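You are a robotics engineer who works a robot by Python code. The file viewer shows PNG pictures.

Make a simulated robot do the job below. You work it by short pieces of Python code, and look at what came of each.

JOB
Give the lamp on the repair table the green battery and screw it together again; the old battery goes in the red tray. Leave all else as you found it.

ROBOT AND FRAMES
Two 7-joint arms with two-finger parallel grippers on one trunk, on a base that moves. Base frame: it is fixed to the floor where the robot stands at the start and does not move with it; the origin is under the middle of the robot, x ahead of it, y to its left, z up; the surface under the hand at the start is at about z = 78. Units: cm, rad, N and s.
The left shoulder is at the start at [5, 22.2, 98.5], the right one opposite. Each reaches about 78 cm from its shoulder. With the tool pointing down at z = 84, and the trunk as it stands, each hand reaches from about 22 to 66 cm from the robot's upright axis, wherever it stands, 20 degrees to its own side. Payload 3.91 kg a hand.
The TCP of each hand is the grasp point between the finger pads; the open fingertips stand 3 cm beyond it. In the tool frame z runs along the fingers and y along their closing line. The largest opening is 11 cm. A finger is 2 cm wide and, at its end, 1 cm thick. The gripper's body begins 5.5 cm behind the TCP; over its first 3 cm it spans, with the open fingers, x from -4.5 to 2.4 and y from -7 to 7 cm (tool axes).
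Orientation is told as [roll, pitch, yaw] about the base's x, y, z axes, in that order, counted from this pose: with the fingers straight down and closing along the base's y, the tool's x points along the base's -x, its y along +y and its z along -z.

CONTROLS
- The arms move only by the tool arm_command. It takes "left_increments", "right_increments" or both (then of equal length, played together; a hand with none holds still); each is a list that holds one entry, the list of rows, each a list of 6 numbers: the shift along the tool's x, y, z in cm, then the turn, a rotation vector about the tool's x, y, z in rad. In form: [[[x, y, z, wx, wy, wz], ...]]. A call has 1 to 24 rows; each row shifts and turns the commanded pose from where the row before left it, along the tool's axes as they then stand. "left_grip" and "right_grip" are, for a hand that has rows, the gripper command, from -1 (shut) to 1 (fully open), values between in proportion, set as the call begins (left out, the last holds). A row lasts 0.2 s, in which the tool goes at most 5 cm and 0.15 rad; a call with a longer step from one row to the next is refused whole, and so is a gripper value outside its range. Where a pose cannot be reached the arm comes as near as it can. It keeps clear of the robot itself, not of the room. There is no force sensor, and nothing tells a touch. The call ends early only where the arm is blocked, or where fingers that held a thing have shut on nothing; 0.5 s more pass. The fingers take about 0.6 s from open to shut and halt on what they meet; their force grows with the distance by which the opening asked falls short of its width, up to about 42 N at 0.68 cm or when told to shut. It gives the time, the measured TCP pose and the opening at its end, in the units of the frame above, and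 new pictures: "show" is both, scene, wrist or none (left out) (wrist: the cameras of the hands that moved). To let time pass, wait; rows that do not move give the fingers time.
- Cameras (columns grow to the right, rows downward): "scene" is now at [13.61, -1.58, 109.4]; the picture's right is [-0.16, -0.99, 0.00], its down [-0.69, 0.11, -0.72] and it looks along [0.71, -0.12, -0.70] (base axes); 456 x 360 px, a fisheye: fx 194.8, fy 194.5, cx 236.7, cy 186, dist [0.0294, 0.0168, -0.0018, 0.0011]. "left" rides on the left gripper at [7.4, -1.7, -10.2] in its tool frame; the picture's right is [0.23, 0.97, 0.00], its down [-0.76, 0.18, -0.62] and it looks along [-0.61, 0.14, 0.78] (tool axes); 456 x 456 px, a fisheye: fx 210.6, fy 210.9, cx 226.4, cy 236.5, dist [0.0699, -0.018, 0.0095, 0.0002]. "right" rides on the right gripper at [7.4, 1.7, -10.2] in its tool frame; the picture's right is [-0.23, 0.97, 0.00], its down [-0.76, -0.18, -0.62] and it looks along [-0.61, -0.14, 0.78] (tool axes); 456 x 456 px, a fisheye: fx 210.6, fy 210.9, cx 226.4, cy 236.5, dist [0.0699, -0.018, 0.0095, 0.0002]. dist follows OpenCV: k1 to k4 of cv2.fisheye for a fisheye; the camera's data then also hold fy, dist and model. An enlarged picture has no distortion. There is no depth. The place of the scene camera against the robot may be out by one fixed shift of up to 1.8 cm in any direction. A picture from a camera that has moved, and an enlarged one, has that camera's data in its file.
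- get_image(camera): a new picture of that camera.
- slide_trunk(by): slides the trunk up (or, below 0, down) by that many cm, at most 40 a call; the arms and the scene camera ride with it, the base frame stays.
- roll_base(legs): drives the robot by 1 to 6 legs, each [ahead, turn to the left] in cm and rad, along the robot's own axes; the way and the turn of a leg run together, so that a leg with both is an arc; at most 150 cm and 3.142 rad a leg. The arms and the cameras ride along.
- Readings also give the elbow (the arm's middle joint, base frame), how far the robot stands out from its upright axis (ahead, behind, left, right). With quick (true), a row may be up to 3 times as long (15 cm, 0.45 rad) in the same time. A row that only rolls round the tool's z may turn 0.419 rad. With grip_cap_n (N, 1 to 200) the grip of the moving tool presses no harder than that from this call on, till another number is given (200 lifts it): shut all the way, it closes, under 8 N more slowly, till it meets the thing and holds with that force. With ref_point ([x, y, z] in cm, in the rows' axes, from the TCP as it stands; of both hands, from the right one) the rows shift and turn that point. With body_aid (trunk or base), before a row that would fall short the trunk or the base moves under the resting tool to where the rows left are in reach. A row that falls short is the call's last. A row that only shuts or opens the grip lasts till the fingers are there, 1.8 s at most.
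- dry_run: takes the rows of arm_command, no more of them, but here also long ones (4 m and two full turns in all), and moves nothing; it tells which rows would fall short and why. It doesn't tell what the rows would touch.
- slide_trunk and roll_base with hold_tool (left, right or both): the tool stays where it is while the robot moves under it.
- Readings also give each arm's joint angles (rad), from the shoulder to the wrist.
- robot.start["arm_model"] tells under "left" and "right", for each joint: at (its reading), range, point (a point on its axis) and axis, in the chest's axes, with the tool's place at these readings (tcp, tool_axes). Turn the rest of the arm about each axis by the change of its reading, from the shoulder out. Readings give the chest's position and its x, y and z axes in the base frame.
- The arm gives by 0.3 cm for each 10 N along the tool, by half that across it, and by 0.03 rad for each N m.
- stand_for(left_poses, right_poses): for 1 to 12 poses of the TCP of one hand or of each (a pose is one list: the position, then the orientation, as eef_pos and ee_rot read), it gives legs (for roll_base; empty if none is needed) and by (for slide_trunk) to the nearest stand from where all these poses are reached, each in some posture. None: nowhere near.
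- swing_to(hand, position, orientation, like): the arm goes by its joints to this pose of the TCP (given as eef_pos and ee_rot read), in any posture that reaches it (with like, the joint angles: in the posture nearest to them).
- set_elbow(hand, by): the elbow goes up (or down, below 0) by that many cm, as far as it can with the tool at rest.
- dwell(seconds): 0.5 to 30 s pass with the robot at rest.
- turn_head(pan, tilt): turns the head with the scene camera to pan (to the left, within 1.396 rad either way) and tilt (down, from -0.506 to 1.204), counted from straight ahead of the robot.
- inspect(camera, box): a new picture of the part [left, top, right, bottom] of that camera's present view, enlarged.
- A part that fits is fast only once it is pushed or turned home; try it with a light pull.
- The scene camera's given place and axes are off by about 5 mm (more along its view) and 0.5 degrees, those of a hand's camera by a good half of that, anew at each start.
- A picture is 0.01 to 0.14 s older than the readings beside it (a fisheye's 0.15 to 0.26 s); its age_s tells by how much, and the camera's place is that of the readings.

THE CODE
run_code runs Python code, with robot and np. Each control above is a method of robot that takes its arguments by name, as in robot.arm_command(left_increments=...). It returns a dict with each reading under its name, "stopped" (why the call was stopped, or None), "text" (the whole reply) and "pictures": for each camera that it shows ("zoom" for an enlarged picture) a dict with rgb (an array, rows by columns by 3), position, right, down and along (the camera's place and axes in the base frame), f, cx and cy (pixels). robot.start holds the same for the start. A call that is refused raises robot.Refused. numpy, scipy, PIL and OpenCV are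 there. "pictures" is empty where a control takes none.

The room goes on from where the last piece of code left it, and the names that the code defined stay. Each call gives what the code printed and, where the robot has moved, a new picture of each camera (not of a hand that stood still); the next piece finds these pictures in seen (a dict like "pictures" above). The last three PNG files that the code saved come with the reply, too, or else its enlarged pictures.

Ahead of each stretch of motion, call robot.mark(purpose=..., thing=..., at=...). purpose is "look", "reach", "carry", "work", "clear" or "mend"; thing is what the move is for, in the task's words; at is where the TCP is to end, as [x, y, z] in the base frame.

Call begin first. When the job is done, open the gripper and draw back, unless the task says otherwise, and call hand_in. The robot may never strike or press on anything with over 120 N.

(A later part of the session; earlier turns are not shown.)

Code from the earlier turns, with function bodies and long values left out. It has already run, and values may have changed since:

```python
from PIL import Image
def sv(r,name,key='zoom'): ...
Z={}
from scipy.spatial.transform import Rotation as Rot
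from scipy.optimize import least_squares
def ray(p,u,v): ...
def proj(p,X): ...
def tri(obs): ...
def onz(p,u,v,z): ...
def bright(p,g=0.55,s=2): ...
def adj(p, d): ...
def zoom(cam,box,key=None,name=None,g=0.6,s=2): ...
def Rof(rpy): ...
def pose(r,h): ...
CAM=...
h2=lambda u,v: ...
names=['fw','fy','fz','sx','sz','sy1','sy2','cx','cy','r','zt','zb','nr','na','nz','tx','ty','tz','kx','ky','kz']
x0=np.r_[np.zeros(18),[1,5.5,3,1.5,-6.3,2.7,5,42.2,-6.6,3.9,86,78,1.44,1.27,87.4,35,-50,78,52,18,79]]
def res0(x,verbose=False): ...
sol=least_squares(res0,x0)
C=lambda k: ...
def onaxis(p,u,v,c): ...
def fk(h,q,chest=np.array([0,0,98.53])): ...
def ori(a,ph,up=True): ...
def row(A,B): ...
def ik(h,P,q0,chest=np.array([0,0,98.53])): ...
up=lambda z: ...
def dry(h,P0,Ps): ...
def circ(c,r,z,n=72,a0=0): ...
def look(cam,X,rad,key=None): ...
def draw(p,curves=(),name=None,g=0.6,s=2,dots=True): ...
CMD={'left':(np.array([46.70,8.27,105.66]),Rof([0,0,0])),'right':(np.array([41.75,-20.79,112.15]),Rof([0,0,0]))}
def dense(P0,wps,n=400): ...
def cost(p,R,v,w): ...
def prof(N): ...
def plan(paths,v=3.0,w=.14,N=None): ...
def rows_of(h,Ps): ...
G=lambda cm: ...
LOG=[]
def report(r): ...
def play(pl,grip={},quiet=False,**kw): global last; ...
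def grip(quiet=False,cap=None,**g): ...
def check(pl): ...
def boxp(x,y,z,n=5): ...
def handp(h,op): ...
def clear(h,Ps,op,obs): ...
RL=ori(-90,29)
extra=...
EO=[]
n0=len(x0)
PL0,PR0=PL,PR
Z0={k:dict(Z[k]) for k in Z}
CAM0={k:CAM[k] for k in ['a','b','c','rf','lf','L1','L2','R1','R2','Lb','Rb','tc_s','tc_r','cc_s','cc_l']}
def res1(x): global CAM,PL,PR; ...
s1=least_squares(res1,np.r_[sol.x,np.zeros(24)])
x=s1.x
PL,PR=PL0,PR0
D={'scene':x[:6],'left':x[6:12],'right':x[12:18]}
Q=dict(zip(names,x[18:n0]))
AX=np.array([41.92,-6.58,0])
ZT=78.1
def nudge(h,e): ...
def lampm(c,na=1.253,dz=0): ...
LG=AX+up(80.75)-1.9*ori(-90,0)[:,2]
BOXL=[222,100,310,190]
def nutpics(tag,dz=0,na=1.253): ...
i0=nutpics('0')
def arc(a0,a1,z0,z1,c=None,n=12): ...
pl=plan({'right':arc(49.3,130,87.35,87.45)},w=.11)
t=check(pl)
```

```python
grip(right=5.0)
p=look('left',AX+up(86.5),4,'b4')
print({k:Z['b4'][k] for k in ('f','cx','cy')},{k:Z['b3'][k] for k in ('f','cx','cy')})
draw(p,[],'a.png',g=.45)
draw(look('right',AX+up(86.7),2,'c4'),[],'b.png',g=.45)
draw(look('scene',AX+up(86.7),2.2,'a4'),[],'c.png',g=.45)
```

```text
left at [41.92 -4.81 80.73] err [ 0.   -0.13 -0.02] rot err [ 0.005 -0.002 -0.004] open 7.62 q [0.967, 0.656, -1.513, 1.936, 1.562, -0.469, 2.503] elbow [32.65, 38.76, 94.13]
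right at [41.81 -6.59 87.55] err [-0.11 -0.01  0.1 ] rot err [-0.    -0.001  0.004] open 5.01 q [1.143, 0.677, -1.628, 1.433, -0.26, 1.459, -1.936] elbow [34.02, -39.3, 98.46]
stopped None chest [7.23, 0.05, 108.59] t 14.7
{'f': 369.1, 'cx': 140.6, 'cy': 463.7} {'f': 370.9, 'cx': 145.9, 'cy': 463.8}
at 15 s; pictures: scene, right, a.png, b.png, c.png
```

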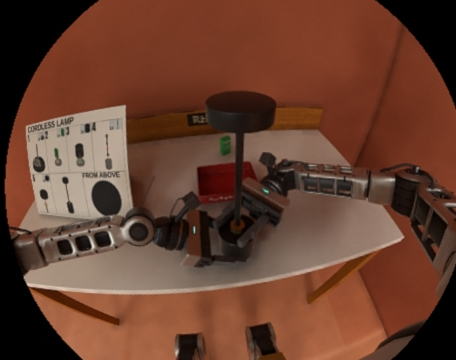

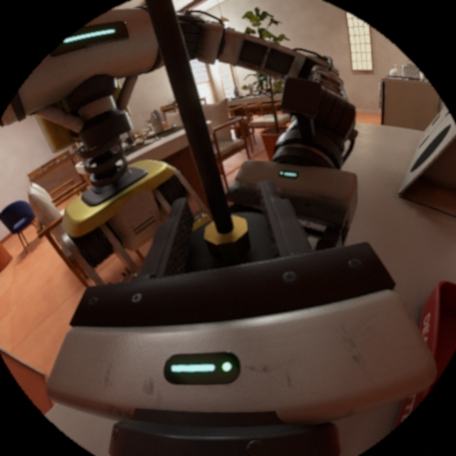

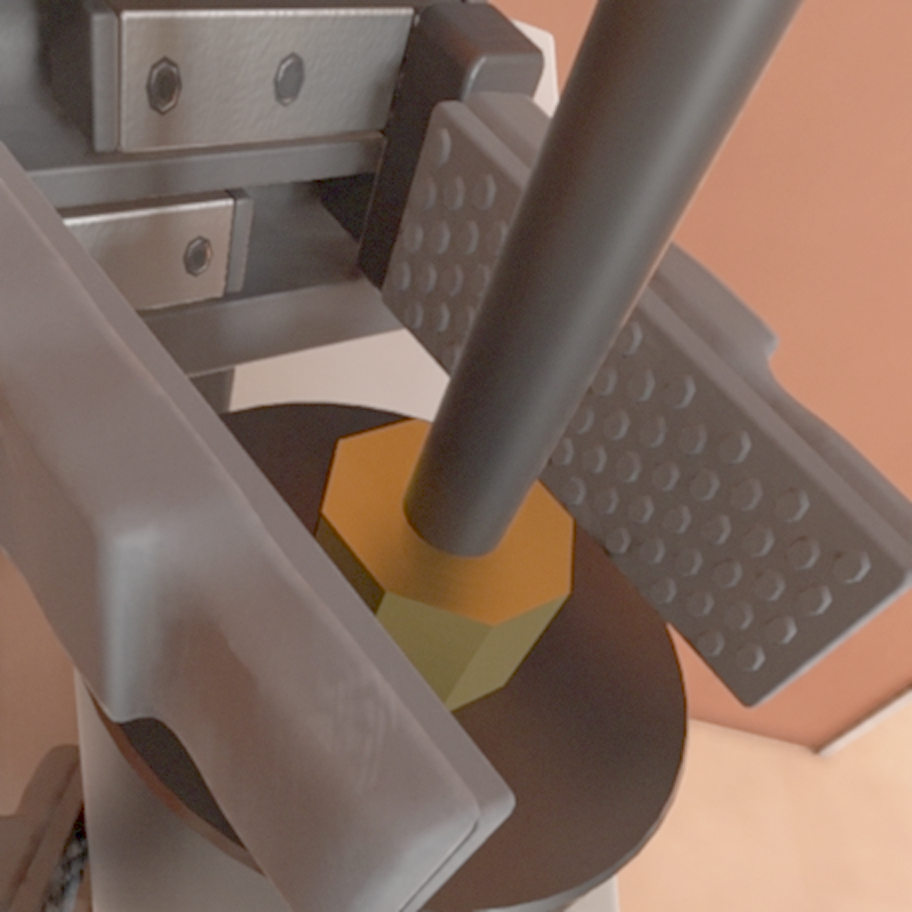

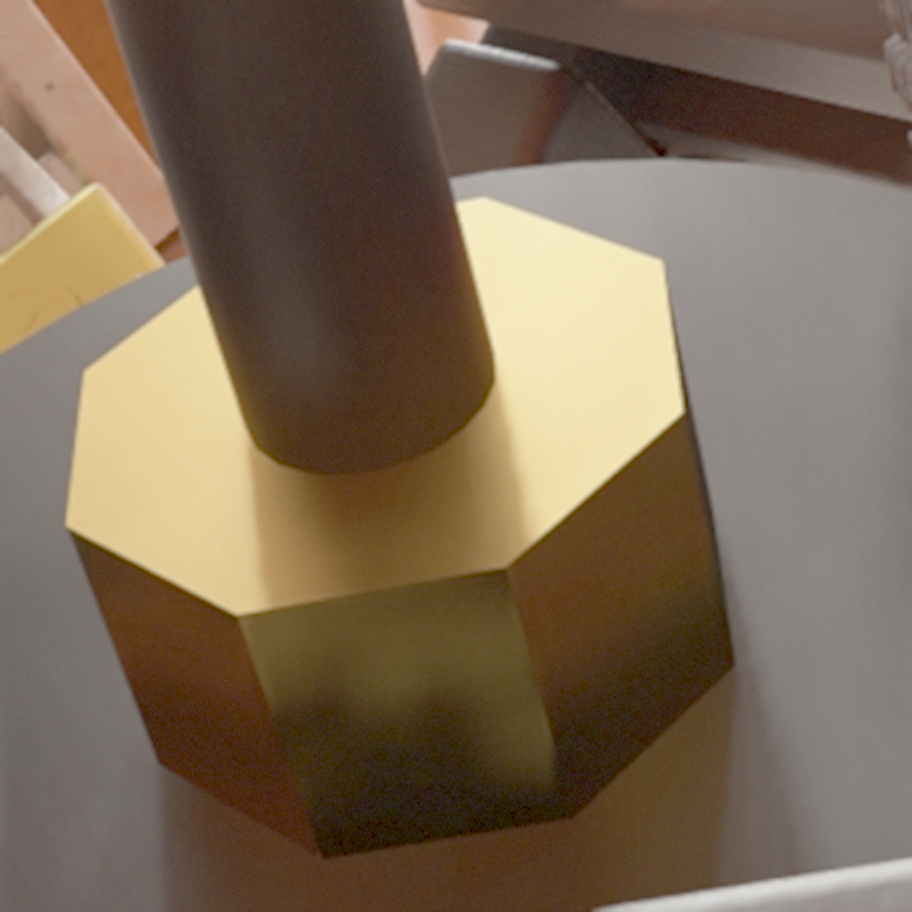

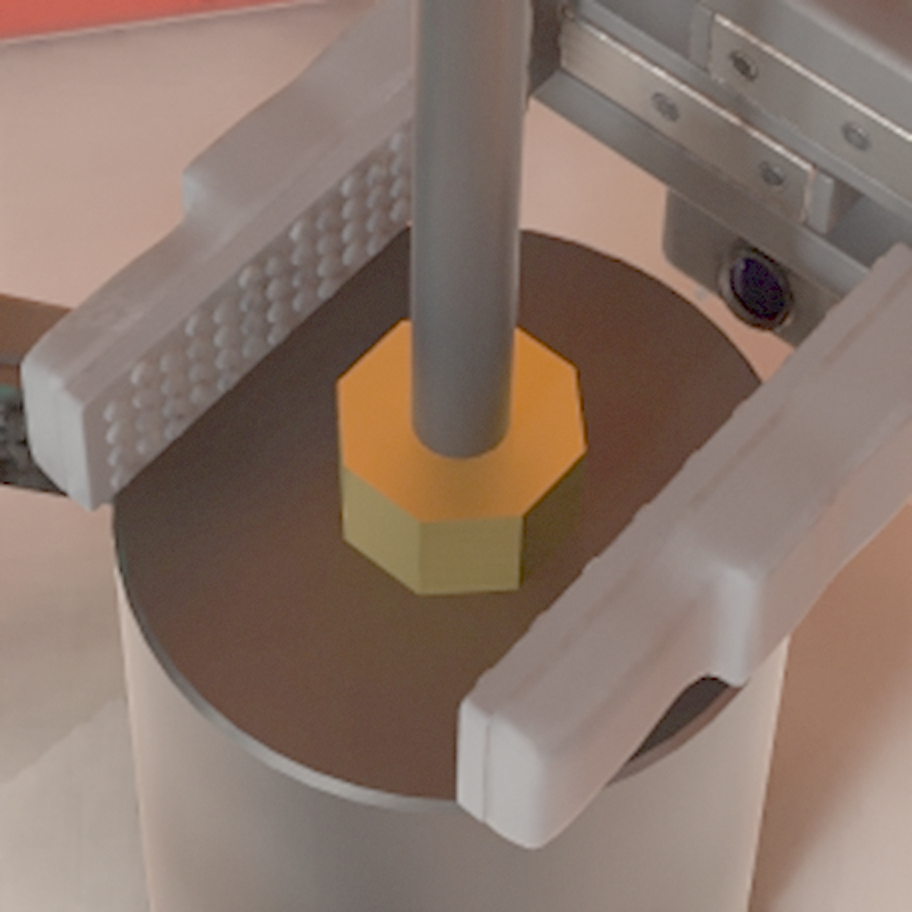

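```python
ZG=99.0
pl=plan({'right':arc(130,60,87.45,ZG)},v=2.5,w=.14)
t=check(pl); print(t,len(pl['right']))
if 'short' not in t:
    robot.mark(purpose='reach',thing='lamp stem',at=list(map(float,pl['right'][-1][0])))
    r=play(pl,{'right':4.2})
    BOXL=[215,95,310,185]
    zoom('left',BOXL,'m0','a.png',.45); CAM['m0']='left'
    p=look('right',AX+up(ZG),3,'c5'); P=pose(r,'right')
    draw(p,[[P[0]],[P[0]-3*P[1][:,0],P[0]+3*P[1][:,0]]],'b.png')
    zoom('left',[160,195,315,290],'f0','c.png',.45)
```

```text
every row is in reach 11
left at [41.92 -4.81 80.72] err [ 0.   -0.13 -0.03] rot err [ 0.005 -0.002 -0.004] open 7.62 q [0.969, 0.658, -1.511, 1.939, 1.56, -0.469, 2.506] elbow [32.65, 38.76, 94.13]
right at [41.83 -6.41 99.07] err [-0.09  0.17  0.07] rot err [-0.002  0.     0.003] open 4.26 q [0.503, 1.155, -0.887, 2.499, 0.152, -0.161, -2.215] elbow [19.75, -48.63, 97.28]
stopped None chest [7.37, 0.01, 108.32] t 17.4
at 17 s; pictures: scene, right, a.png, b.png, c.png
```

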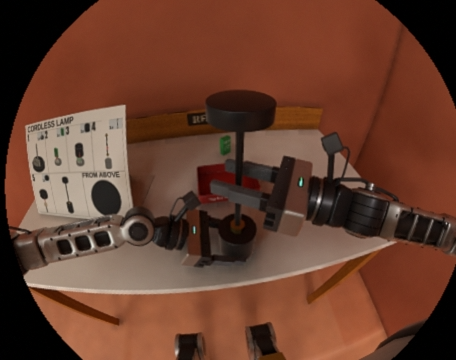

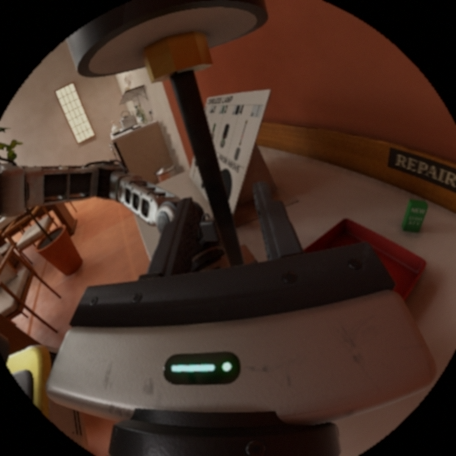

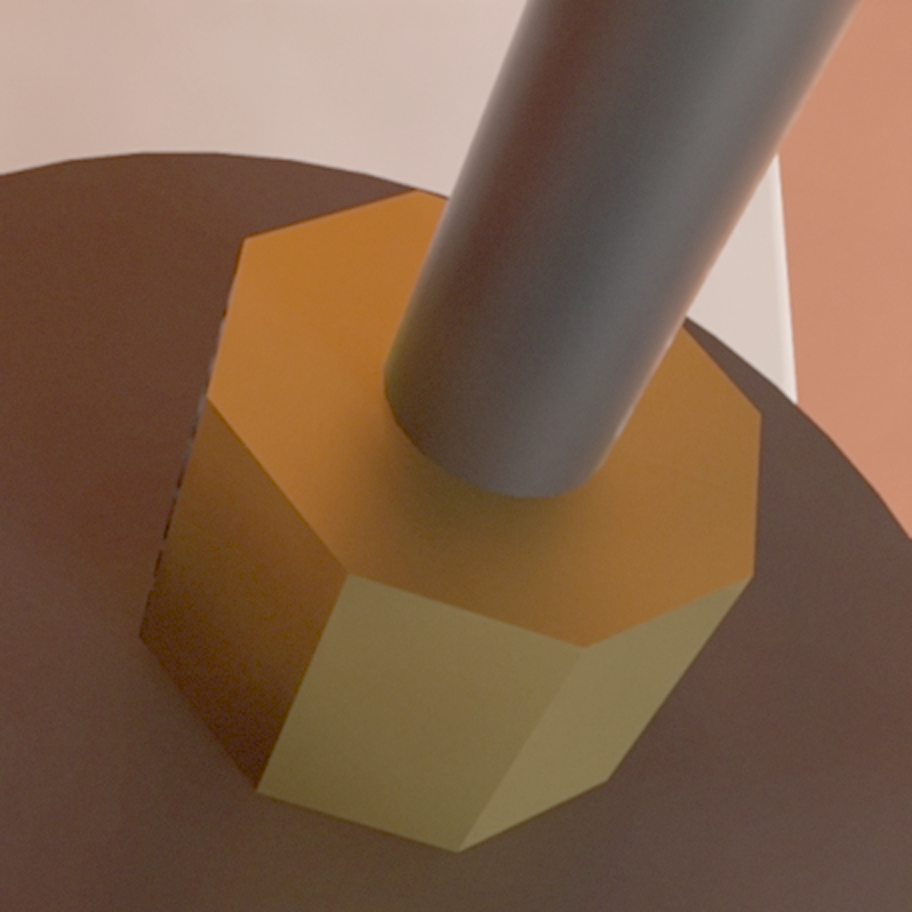

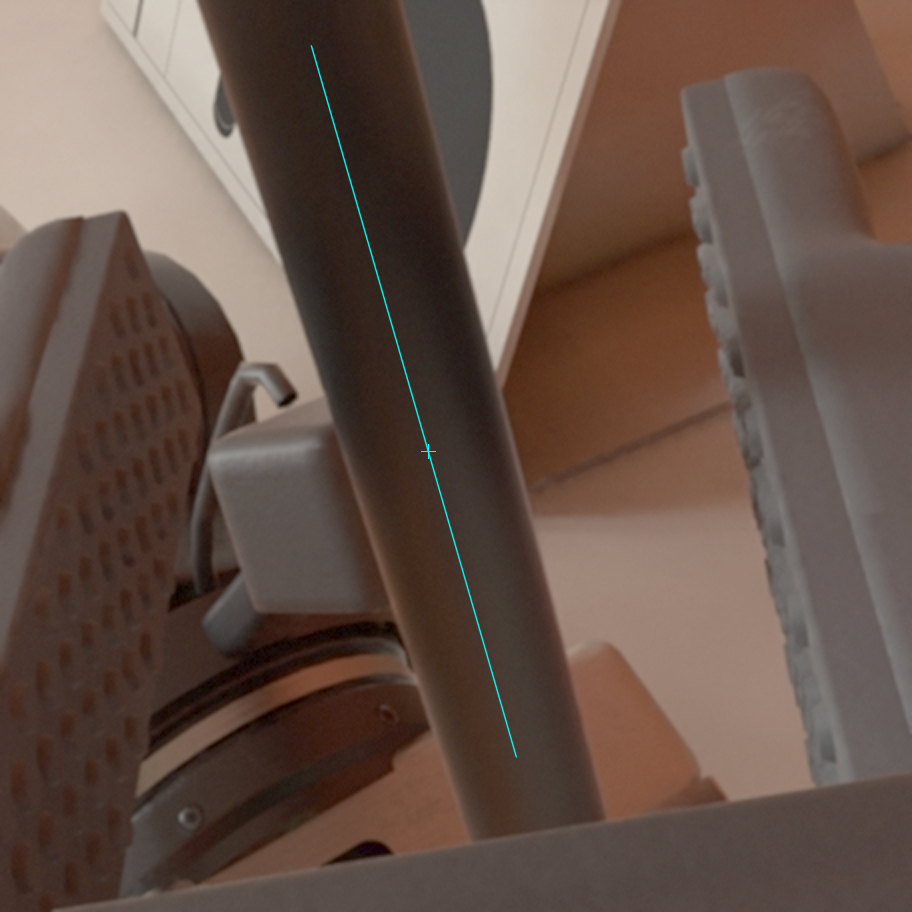

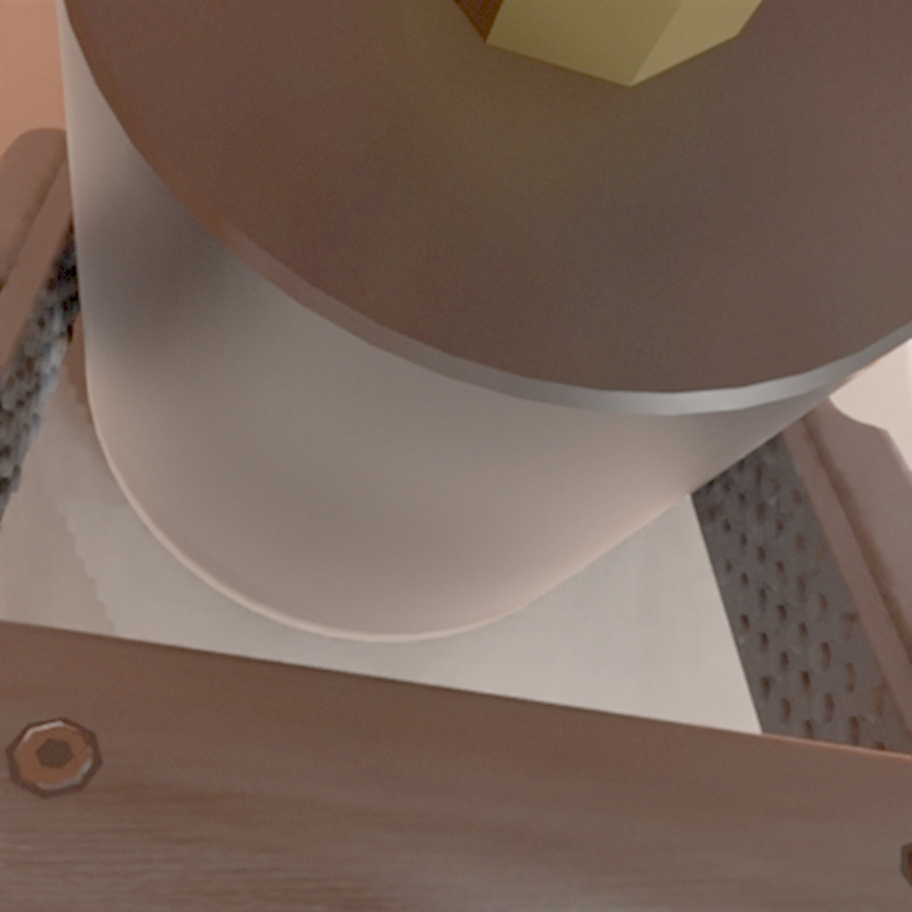

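```python
robot.mark(purpose='work',thing='lamp stem (unscrew)',at=list(map(float,AX+up(ZG+.15))))
grip(right=0)
pl=plan({'right':arc(60,162,ZG,ZG+.15)},w=.13)
t=check(pl); print(t,len(pl['right']))
if 'short' not in t:
    r=play(pl)
    zoom('left',BOXL,'m1','a.png',.45); CAM['m1']='left'
```

```text
left at [41.91 -4.81 80.74] err [-0.01 -0.13 -0.01] rot err [ 0.005 -0.005 -0.005] open 7.62 q [0.969, 0.658, -1.513, 1.941, 1.557, -0.469, 2.506] elbow [32.65, 38.76, 94.13]
right at [41.81 -6.43 99.08] err [-0.11  0.15  0.08] rot err [-0.002 -0.001  0.002] open 1.03 q [0.499, 1.155, -0.883, 2.501, 0.148, -0.161, -2.215] elbow [19.62, -48.57, 97.53]
stopped None chest [7.38, 0.0, 108.32] t 18.6
every row is in reach 16
left at [41.93 -4.8  80.73] err [ 0.01 -0.12 -0.02] rot err [-0.002  0.002 -0.003] open 7.62 q [0.962, 0.658, -1.51, 1.936, 1.571, -0.466, 2.494] elbow [32.44, 38.72, 94.7]
right at [41.85 -6.49 99.14] err [-0.07  0.09 -0.01] rot err [-0.005 -0.002  0.004] open 1.03 q [1.457, 0.414, -1.709, 1.264, -0.134, 1.962, -1.792] elbow [39.97, -32.23, 105.05]
stopped None chest [7.21, 0.06, 108.57] t 22.2
at 22 s; pictures: scene, right, a.png
```

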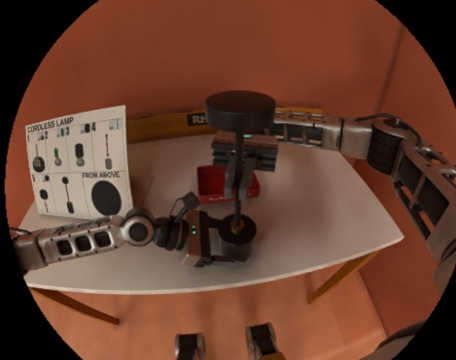

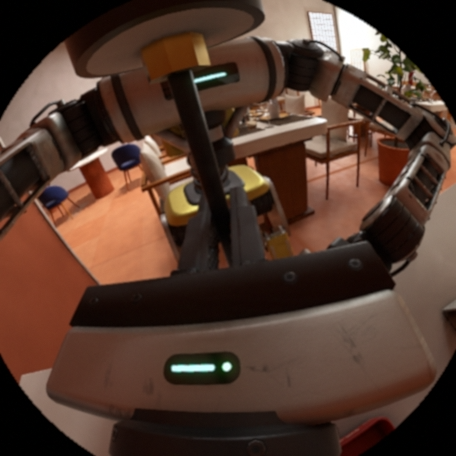

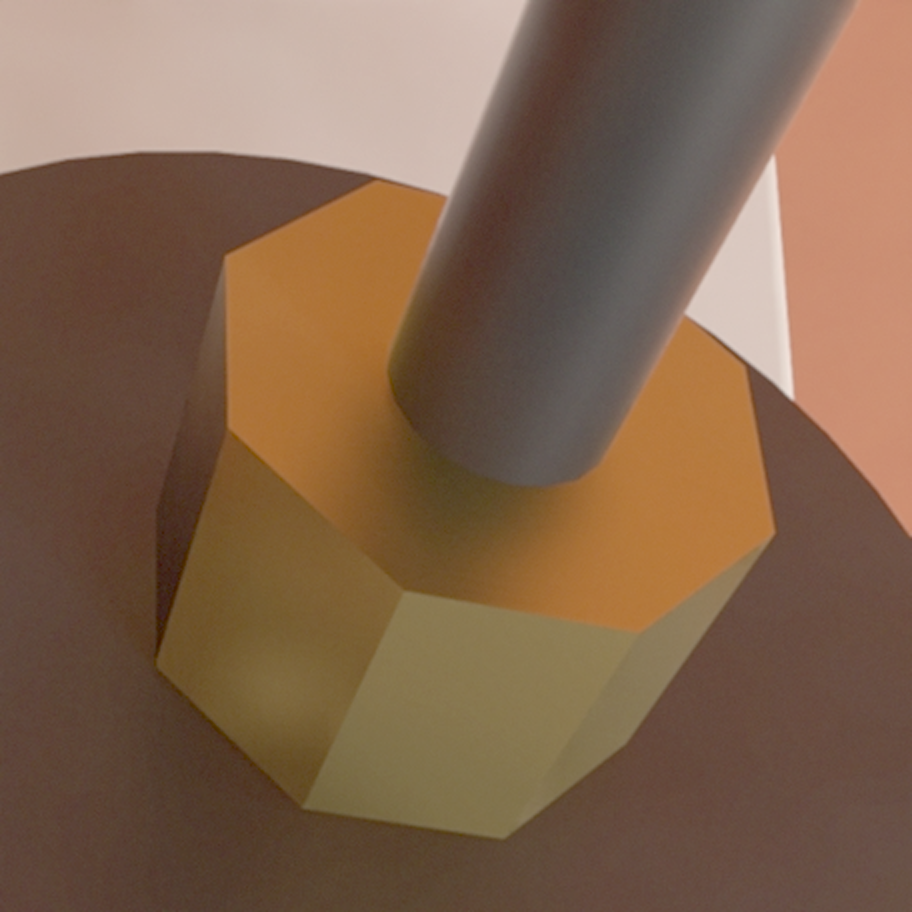

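```python
from scipy.ndimage import map_coordinates, gaussian_filter
from scipy.optimize import minimize
def edge_pts(img,uv,nrm,w=8,sig=1.0):
    im=np.stack([gaussian_filter((img[...,c]/255.)**.5,sig) for c in range(3)],-1)
    s=np.arange(-w,w+.01,.25); P=uv[:,None,:]+s[None,:,None]*nrm[:,None,:]
    v=np.stack([map_coordinates(im[...,c],[P[...,1],P[...,0]],order=1,mode='nearest') for c in range(3)],-1)
    g=np.linalg.norm(v[:,6:]-v[:,:-6],axis=-1); i=g.argmax(1)
    return uv+s[3:-3][i][:,None]*nrm,g.max(1)
def octe(c,r,z,a0,n=6):
    V=circ(c,r,z,8,a0); t=np.linspace(.15,.85,n)
    return np.vstack([V[i]+t[:,None]*(V[i+1]-V[i]) for i in range(8)]),np.repeat(np.diff(V,axis=0),n,0)
def uvn(p,X,T):
    uv=proj(p,X); d=proj(p,X+1e-3*T)-uv; d/=np.linalg.norm(d,axis=1)[:,None]; return uv,np.stack([-d[:,1],d[:,0]],1)
def fit_edges(p,img,model,x0,ws=(10,5,3),sel=None,prior=None):
    x=np.array(x0,float)
    for w in ws:
        X,T=model(x); uv,n=uvn(p,X,T); ok=(uv>3).all(1)&(uv<452).all(1)
        if sel is not None: ok&=sel(uv,X)
        e,g=edge_pts(img,uv[ok],n[ok],w)
        f=lambda y:np.r_[((proj(p,model(y)[0])[ok]-e)*n[ok]).sum(1),prior(y) if prior else []]
        s=least_squares(f,x,loss='cauchy',f_scale=max(.5,w/8)); x=s.x
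    return x,float(np.median(np.abs(s.fun)))
PM=C('m0')
P_=np.array([onz(PM,*h2(*uv),87.55) for uv in [(244,239),(208,398),(349,573),(585,647),(753,576),(762,413),(417,190)]])
NC=least_squares(lambda x:np.hypot(P_[:,0]-x[0],P_[:,1]-x[1])-x[2],[42,-6,1.4]).x; print(NC,np.degrees(np.arctan2(P_[:,1]-NC[1],P_[:,0]-NC[0]))%45)
def cire(c,r,z,a0=0,a1=360,n=60):
    t=np.radians(np.linspace(a0,a1,n)); return np.stack([c[0]+r*np.cos(t),c[1]+r*np.sin(t),np.full(n,z)],1),np.stack([-np.sin(t),np.cos(t),0*t],1)
notstem=lambda uv,X:~((uv[:,0]>262-.36*uv[:,1]-8)&(uv[:,0]<430-.56*uv[:,1]+8)&(uv[:,1]<235))
def nutmeas(k,dz0,ang0):
    img=Z[k]['rgb']; best=None
    for d in (-.06,0,.08,.16,.26):
        x,e=fit_edges(PM,img,lambda x:octe([x[2],NC[1]],NC[2],87.55+x[0],x[1]),[dz0+d,np.radians(ang0),NC[0]],sel=notstem)
        if best is None or e<best[1]: best=(x,e)
    x,e=best
    y,e2=fit_edges(PM,img,lambda y:cire([x[2],NC[1]],3.7,86.15+y[0],-150,-30,120),[0.],sel=lambda uv,X:(uv[:,0]<105)|(uv[:,0]>415))
    return dict(dz=round(x[0],3),ang=round(np.degrees(x[1]),1),x=round(x[2],3),cover=round(y[0],3),e=round(e,2),e2=round(e2,2))
print(nutmeas('m0',0,71.8+80.7),nutmeas('m1',.05,71.8+182.7))
```

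```text
[41.665 -6.553  1.41 ] [17.878 18.411 17.88  17.506 16.825 17.708 18.123]
{'dz': np.float64(-0.002), 'ang': np.float64(152.7), 'x': np.float64(41.672), 'cover': np.float64(0.015), 'e': 0.23, 'e2': 0.38} {'dz': np.float64(0.058), 'ang': np.float64(252.7), 'x': np.float64(41.664), 'cover': np.float64(0.023), 'e': 0.33, 'e2': 0.28}
at 22 s; pictures: none, as the robot has not moved
```

```python
st=dict(n=1,dz=.058,ang=252.7,rel=.035)
def stroke_out():
    robot.mark(purpose='work',thing='lamp stem (unscrew)',at=list(map(float,AX+up(ZG+.25))))
    grip(right=3.2,quiet=True)
    play(plan({'right':arc(162,60,CMD['right'][0][2],ZG)},w=.145),quiet=True)
    grip(right=0,quiet=True)
    r=play(plan({'right':arc(60,162,ZG,ZG+.25)},w=.14),quiet=True)
    st['n']+=1; k='m%d'%st['n']; zoom('left',BOXL,k,'a.png',.45); CAM[k]='left'
    m=nutmeas(k,st['dz']+.056,st['ang']+101); rel=m['dz']-m['cover']; d=rel-st['rel']
    print(k,{a:float(b) for a,b in m.items()},'rise',round(d,3),'turned',round(m['ang']-71.8),r['right_opening'],r['left_opening'],r['right_elbow'],r['chest position'],r['right_joint angles'])
    st.update(dz=m['dz'],ang=m['ang'],rel=rel)
    return .025<d<.095 and m['e']<.8
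for i in range(3):
    if not stroke_out(): break
```

```text
m2 {'dz': 0.068, 'ang': 350.5, 'x': 41.648, 'cover': 0.028, 'e': 0.41, 'e2': 0.53} rise 0.005 turned 279 0.96 7.62 [40.13, -32.45, 105.51] [7.23, -0.1, 108.41] [1.475, 0.419, -1.733, 1.269, -0.117, 1.953, -1.806]
at 30 s; pictures: scene, right, a.png
```

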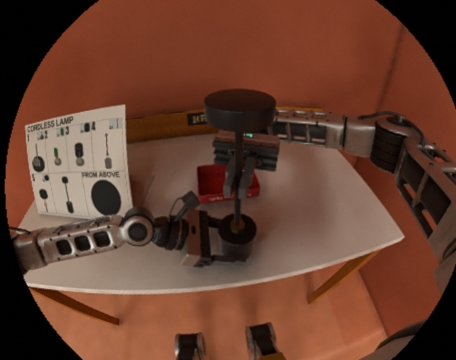

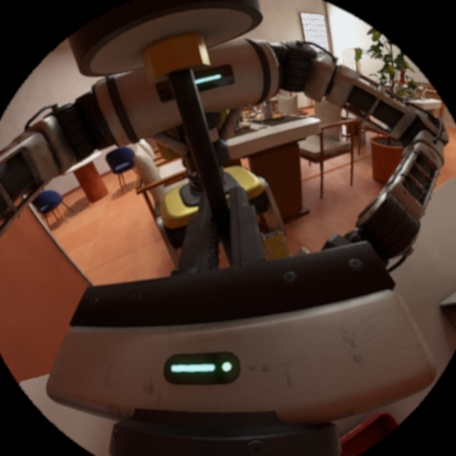

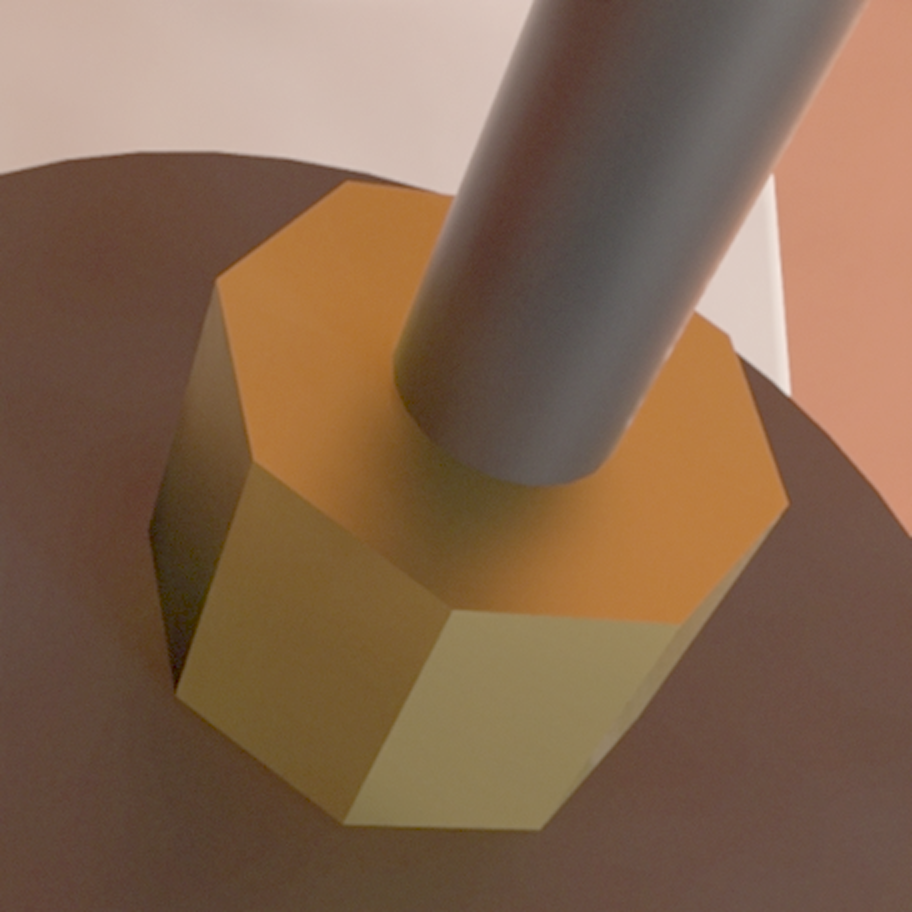

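```python
for c,r in LOG[-9:]:
    print(r['clock'],'R',c['right'][0],np.array(r['right_eef_pos'])-c['right'][0],fk('right',r['right_joint angles'],np.array([7.2,0,108.45]))[0],r['right_opening'],'L',fk('left',r['left_joint angles'],np.array([7.2,0,108.45]))[0],r['trunk travel left (down, up)'])
draw(look('scene',AX+up(86.7),2.2,'a5'),lampm(AX,np.radians(350.5)),'a.png',g=.45)
draw(look('right',AX+up(108.5),3,'c6'),[],'b.png',g=.45)
zoom('left',[160,195,315,290],'f1','c.png',.45)
```

```text
14.1 R [41.92 -6.58 87.45] [-0.01 -0.09 -0.23] [41.834 -6.626 87.229] 2.55 L [41.89  -4.726 80.764] [-32.7, 15.6]
14.7 R [41.92 -6.58 87.45] [-0.11 -0.01  0.1 ] [41.749 -6.538 87.466] 5.01 L [41.88  -4.775 80.749] [-32.7, 15.6]
17.4 R [41.92 -6.58 99.  ] [-0.09  0.17  0.07] [41.885 -6.453 98.993] 4.26 L [41.943 -4.745 80.912] [-32.7, 15.6]
18.6 R [41.92 -6.58 99.  ] [-0.11  0.15  0.08] [41.835 -6.454 99.05 ] 1.03 L [41.834 -4.758 80.875] [-32.7, 15.6]
22.2 R [41.92 -6.58 99.15] [-0.07  0.09 -0.01] [41.784 -6.535 98.963] 1.03 L [41.846 -4.753 80.757] [-32.7, 15.6]
22.8 R [41.92 -6.58 99.15] [-0.05  0.1   0.01] [41.784 -6.535 98.963] 3.2 L [41.856 -4.747 80.744] [-32.7, 15.6]
26.1 R [41.92 -6.58 99.  ] [-0.25 -0.03  0.04] [41.604 -6.601 99.117] 3.2 L [41.872 -4.762 80.884] [-32.7, 15.6]
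26.7 R [41.92 -6.58 99.  ] [-0.32 -0.13  0.01] [41.712 -6.67  99.03 ] 0.96 L [41.861 -4.73  80.985] [-32.7, 15.6]
30.0 R [41.92 -6.58 99.25] [-0.15  0.05 -0.1 ] [41.845 -6.588 99.13 ] 0.96 L [41.829 -4.745 80.953] [-32.7, 15.6]
at 30 s; pictures: a.png, b.png, c.png
```

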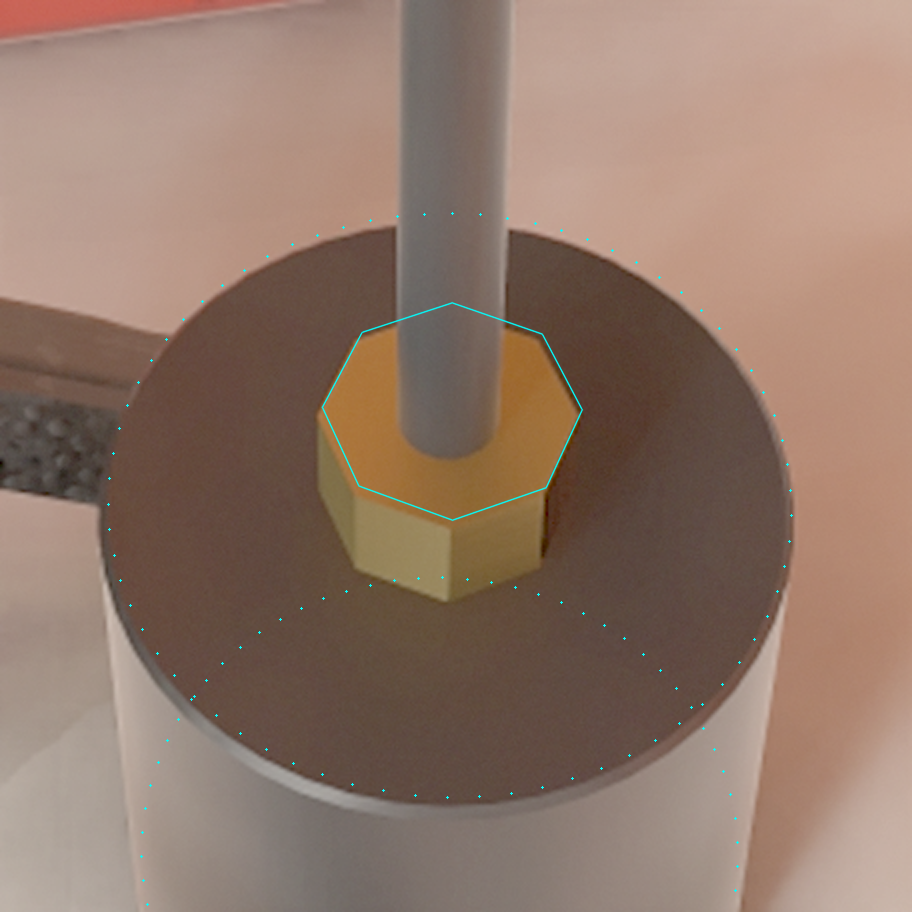

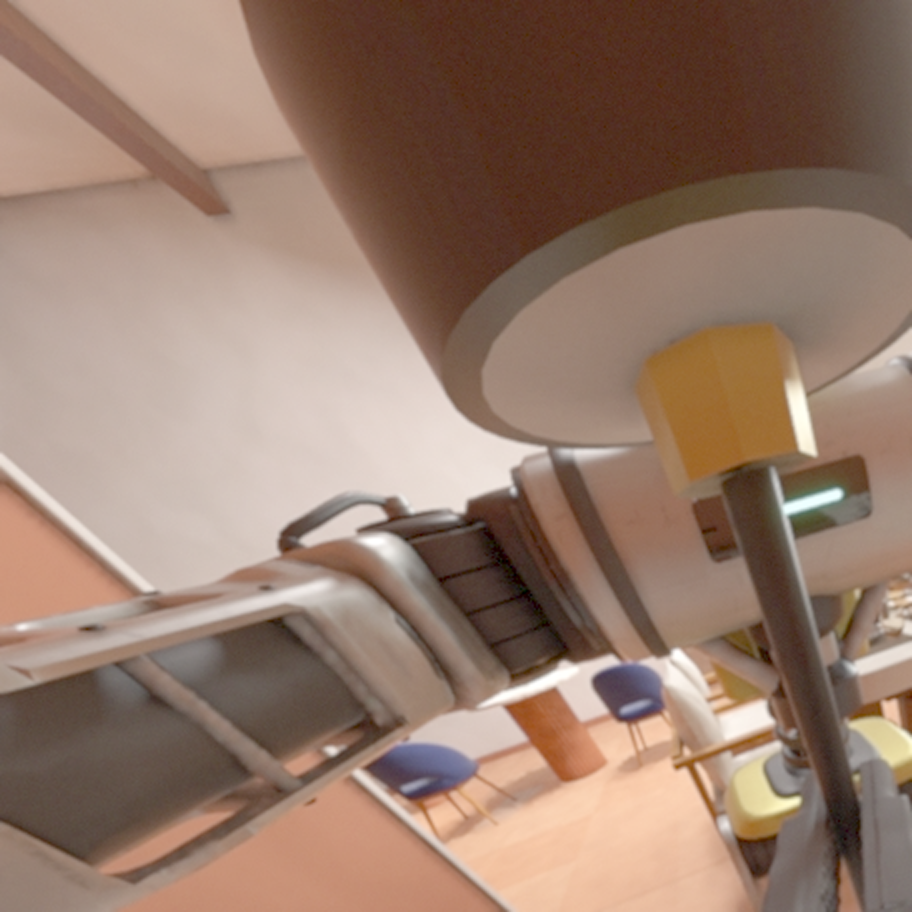

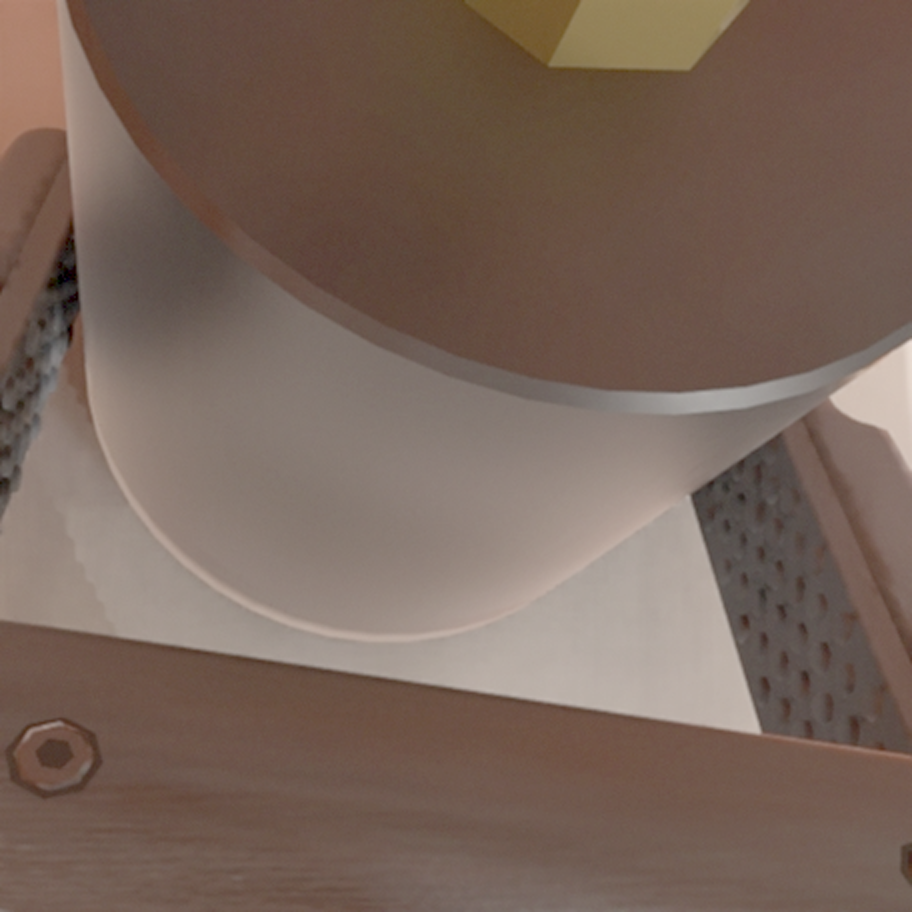

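```python
def free_fix(h,r,k=.5):
    nudge(h,k*(np.array(r[h+'_eef_pos'])-CMD[h][0]))
def stroke_out(rise=.35):
    robot.mark(purpose='work',thing='lamp stem (unscrew)',at=list(map(float,AX+up(ZG+rise))))
    r=grip(right=3.2,quiet=True); e0=np.array(r['right_eef_pos'])-CMD['right'][0]; free_fix('right',r)
    r=play(plan({'right':arc(162,60,CMD['right'][0][2],ZG)},w=.145),quiet=True); e1=np.array(r['right_eef_pos'])-CMD['right'][0]
    grip(right=0,quiet=True)
    r=play(plan({'right':arc(60,162,ZG,ZG+rise)},w=.14),quiet=True); e2=np.array(r['right_eef_pos'])-CMD['right'][0]
    st['n']+=1; k='m%d'%st['n']; zoom('left',BOXL,k,'a.png',.45); CAM[k]='left'
    m=nutmeas(k,st['dz']+.03,st['ang']+100); d=m['dz']-st['dz']
    print(k,{a:float(b) for a,b in m.items()},'rise',round(d,3),'turned',round(m['ang']-71.8),e0,e1,e2,r['right_opening'],r['left_opening'],r['left_eef_pos'])
    st.update(dz=m['dz'],ang=m['ang'])
    return .005<d<.09 and m['e']<.8
for i in range(2):
    if not stroke_out(): break
```

```text
m3 {'dz': 0.151, 'ang': 451.4, 'x': 41.654, 'cover': 0.03, 'e': 0.73, 'e2': 0.53} rise 0.083 turned 380 [-0.02  0.02 -0.03] [-0.09  0.18 -0.02] [ 0.02  0.03 -0.16] 1.0 7.62 [41.96, -4.68, 81.1]
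m4 {'dz': 0.323, 'ang': 553.9, 'x': 41.641, 'cover': 0.036, 'e': 1.0, 'e2': 0.82} rise 0.172 turned 482 [-0.1   0.02  0.08] [-0.1   0.12 -0.11] [-0.22 -0.09 -0.08] 0.97 7.65 [41.87, -4.73, 81.01]
at 46 s; pictures: scene, right, a.png
```

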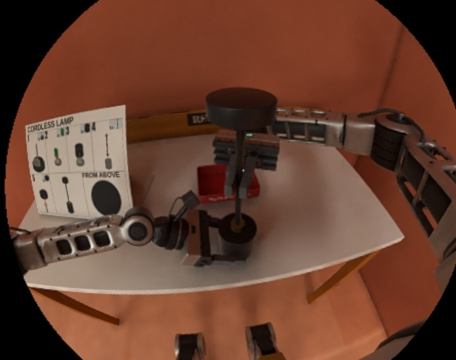

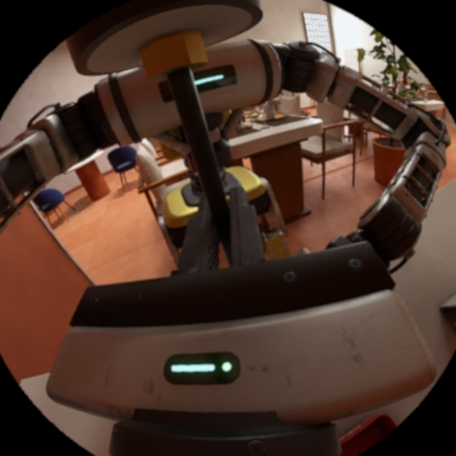

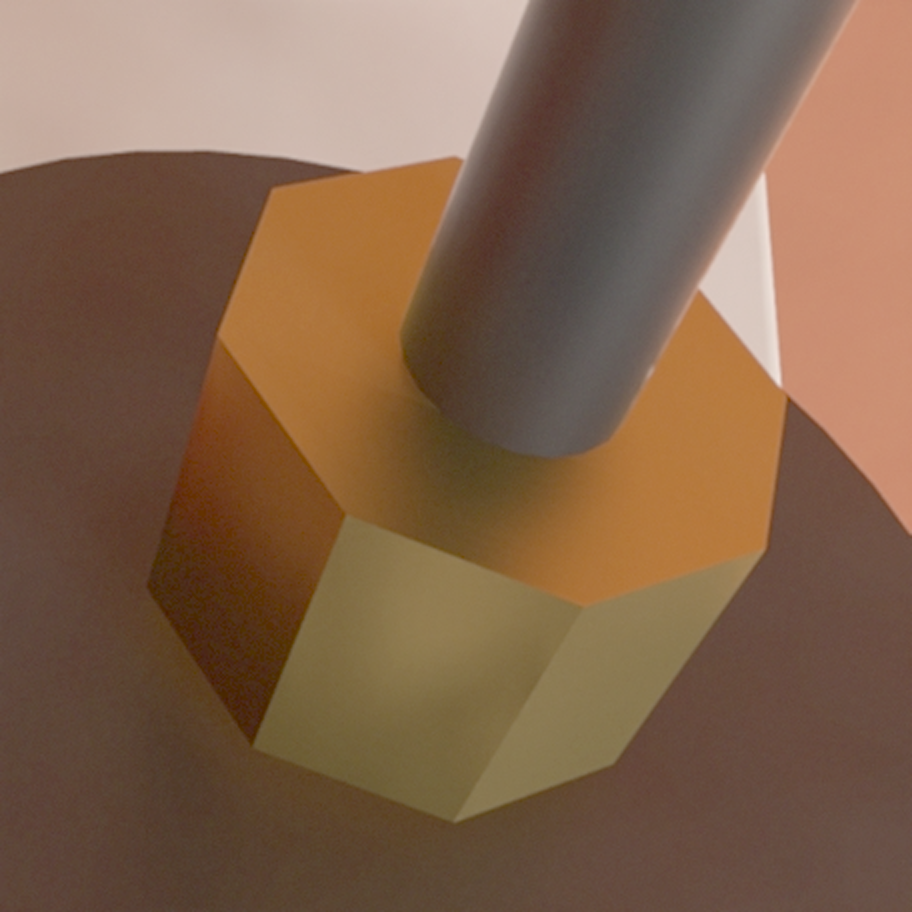

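```python
def pnp_nut(p,topv,botv,a0):
    def mod(x):
        R=Rot.from_rotvec([x[3],x[4],0]).as_matrix()
        return x[:3]+circ([0,0],1.41,1.39,8,x[5])[:8]@R.T,x[:3]+circ([0,0],1.41,0,8,x[5])[:8]@R.T
    x=np.array([NC[0],NC[1],86.3,0,0,np.radians(a0)])
    T,B=mod(x); it=[np.argmin(np.linalg.norm(proj(p,T)-h2(*uv),axis=1)) for uv in topv]; ib=[np.argmin(np.linalg.norm(proj(p,B)-h2(*uv),axis=1)) for uv in botv]
    def f(x):
        T,B=mod(x); return np.r_[(proj(p,T[it])-[h2(*uv) for uv in topv]).ravel(),(proj(p,B[ib])-[h2(*uv) for uv in botv]).ravel()]
    s=least_squares(f,x); return s.x[:3],np.degrees(s.x[3:]),s.cost
print(pnp_nut(PM,[(244,239),(208,398),(349,573),(585,647),(753,576),(762,413),(417,190)],[(139,636),(257,792),(458,852),(607,780)],17.7))
print(pnp_nut(PM,[(226,255),(228,429),(405,591),(637,632),(775,532),(746,367),(377,180)],[(156,665),(303,808),(505,839),(626,744)],27.7))
print(pnp_nut(PM,[(217,277),(253,460),(452,610),(678,623),(789,503),(731,337),(347,181)],[(149,529),(175,694),(343,824),(540,829)],35.5))
print(pnp_nut(PM,[(272,188),(219,336),(346,514),(581,605),(765,549),(787,397),(458,157)],[(147,586),(253,747),(454,822),(615,764)],13.9))
for c,r in LOG[-9:]:
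    print(r['clock'],'R',np.array(r['right_eef_pos']),r['right_opening'],'L',r['left_eef_pos'],Rot.from_matrix(pose(r,'left')[1]@RL.T).as_rotvec(),r['chest position'])
zoom('left',[160,195,315,290],'f2','c.png',.45)
draw(look('scene',AX+up(82),5,'a6'),lampm(AX,np.radians(553.9)),'a.png',g=.45)
Image.fromarray(bright(Z['m3'],.45)).save('b.png')
```

```text
(array([41.674, -6.542, 86.159]), array([ 0.022, -0.236, 17.908]), np.float64(5.076915560257859))
(array([41.667, -6.569, 86.191]), array([ 0.155, -0.29 , 27.862]), np.float64(6.6942356572943424))
(array([41.653, -6.551, 86.223]), array([ 0.001, -0.223, 35.805]), np.float64(5.069035914290937))
(array([41.645, -6.624, 86.293]), array([ 0.648, -0.247, 12.986]), np.float64(5.198857441020189))
30.0 R [41.77 -6.53 99.15] 0.96 L [41.91, -4.79, 80.77] [ 0.001 -0.006 -0.002] [7.23, -0.1, 108.41]
30.7 R [41.9  -6.56 99.22] 3.19 L [41.88, -4.74, 80.82] [ 0.002  0.    -0.003] [7.2, -0.09, 108.42]
34.0 R [41.83 -6.4  98.98] 3.19 L [41.87, -4.74, 80.82] [ 0.004 -0.    -0.004] [7.13, 0.13, 108.59]
34.5 R [41.88 -6.42 98.98] 1.0 L [41.86, -4.75, 80.84] [ 0.004 -0.003 -0.004] [7.14, 0.12, 108.59]
37.9 R [41.94 -6.55 99.19] 1.0 L [41.96, -4.68, 81.1] [-0.001  0.002  0.001] [7.31, 0.01, 108.5]
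38.6 R [41.82 -6.56 99.43] 3.2 L [41.9, -4.75, 80.84] [ 0.005  0.001 -0.   ] [7.28, 0.01, 108.51]
42.0 R [41.82 -6.46 98.89] 3.2 L [41.9, -4.76, 80.84] [ 0.005  0.001 -0.002] [7.29, 0.02, 108.47]
42.6 R [41.85 -6.47 98.9 ] 0.97 L [41.9, -4.76, 80.85] [ 0.004 -0.    -0.005] [7.29, 0.01, 108.47]
46.0 R [41.7  -6.67 99.27] 0.97 L [41.87, -4.73, 81.01] [-0.004 -0.003 -0.003] [7.31, 0.0, 108.55]
at 46 s; pictures: c.png, a.png, b.png
```

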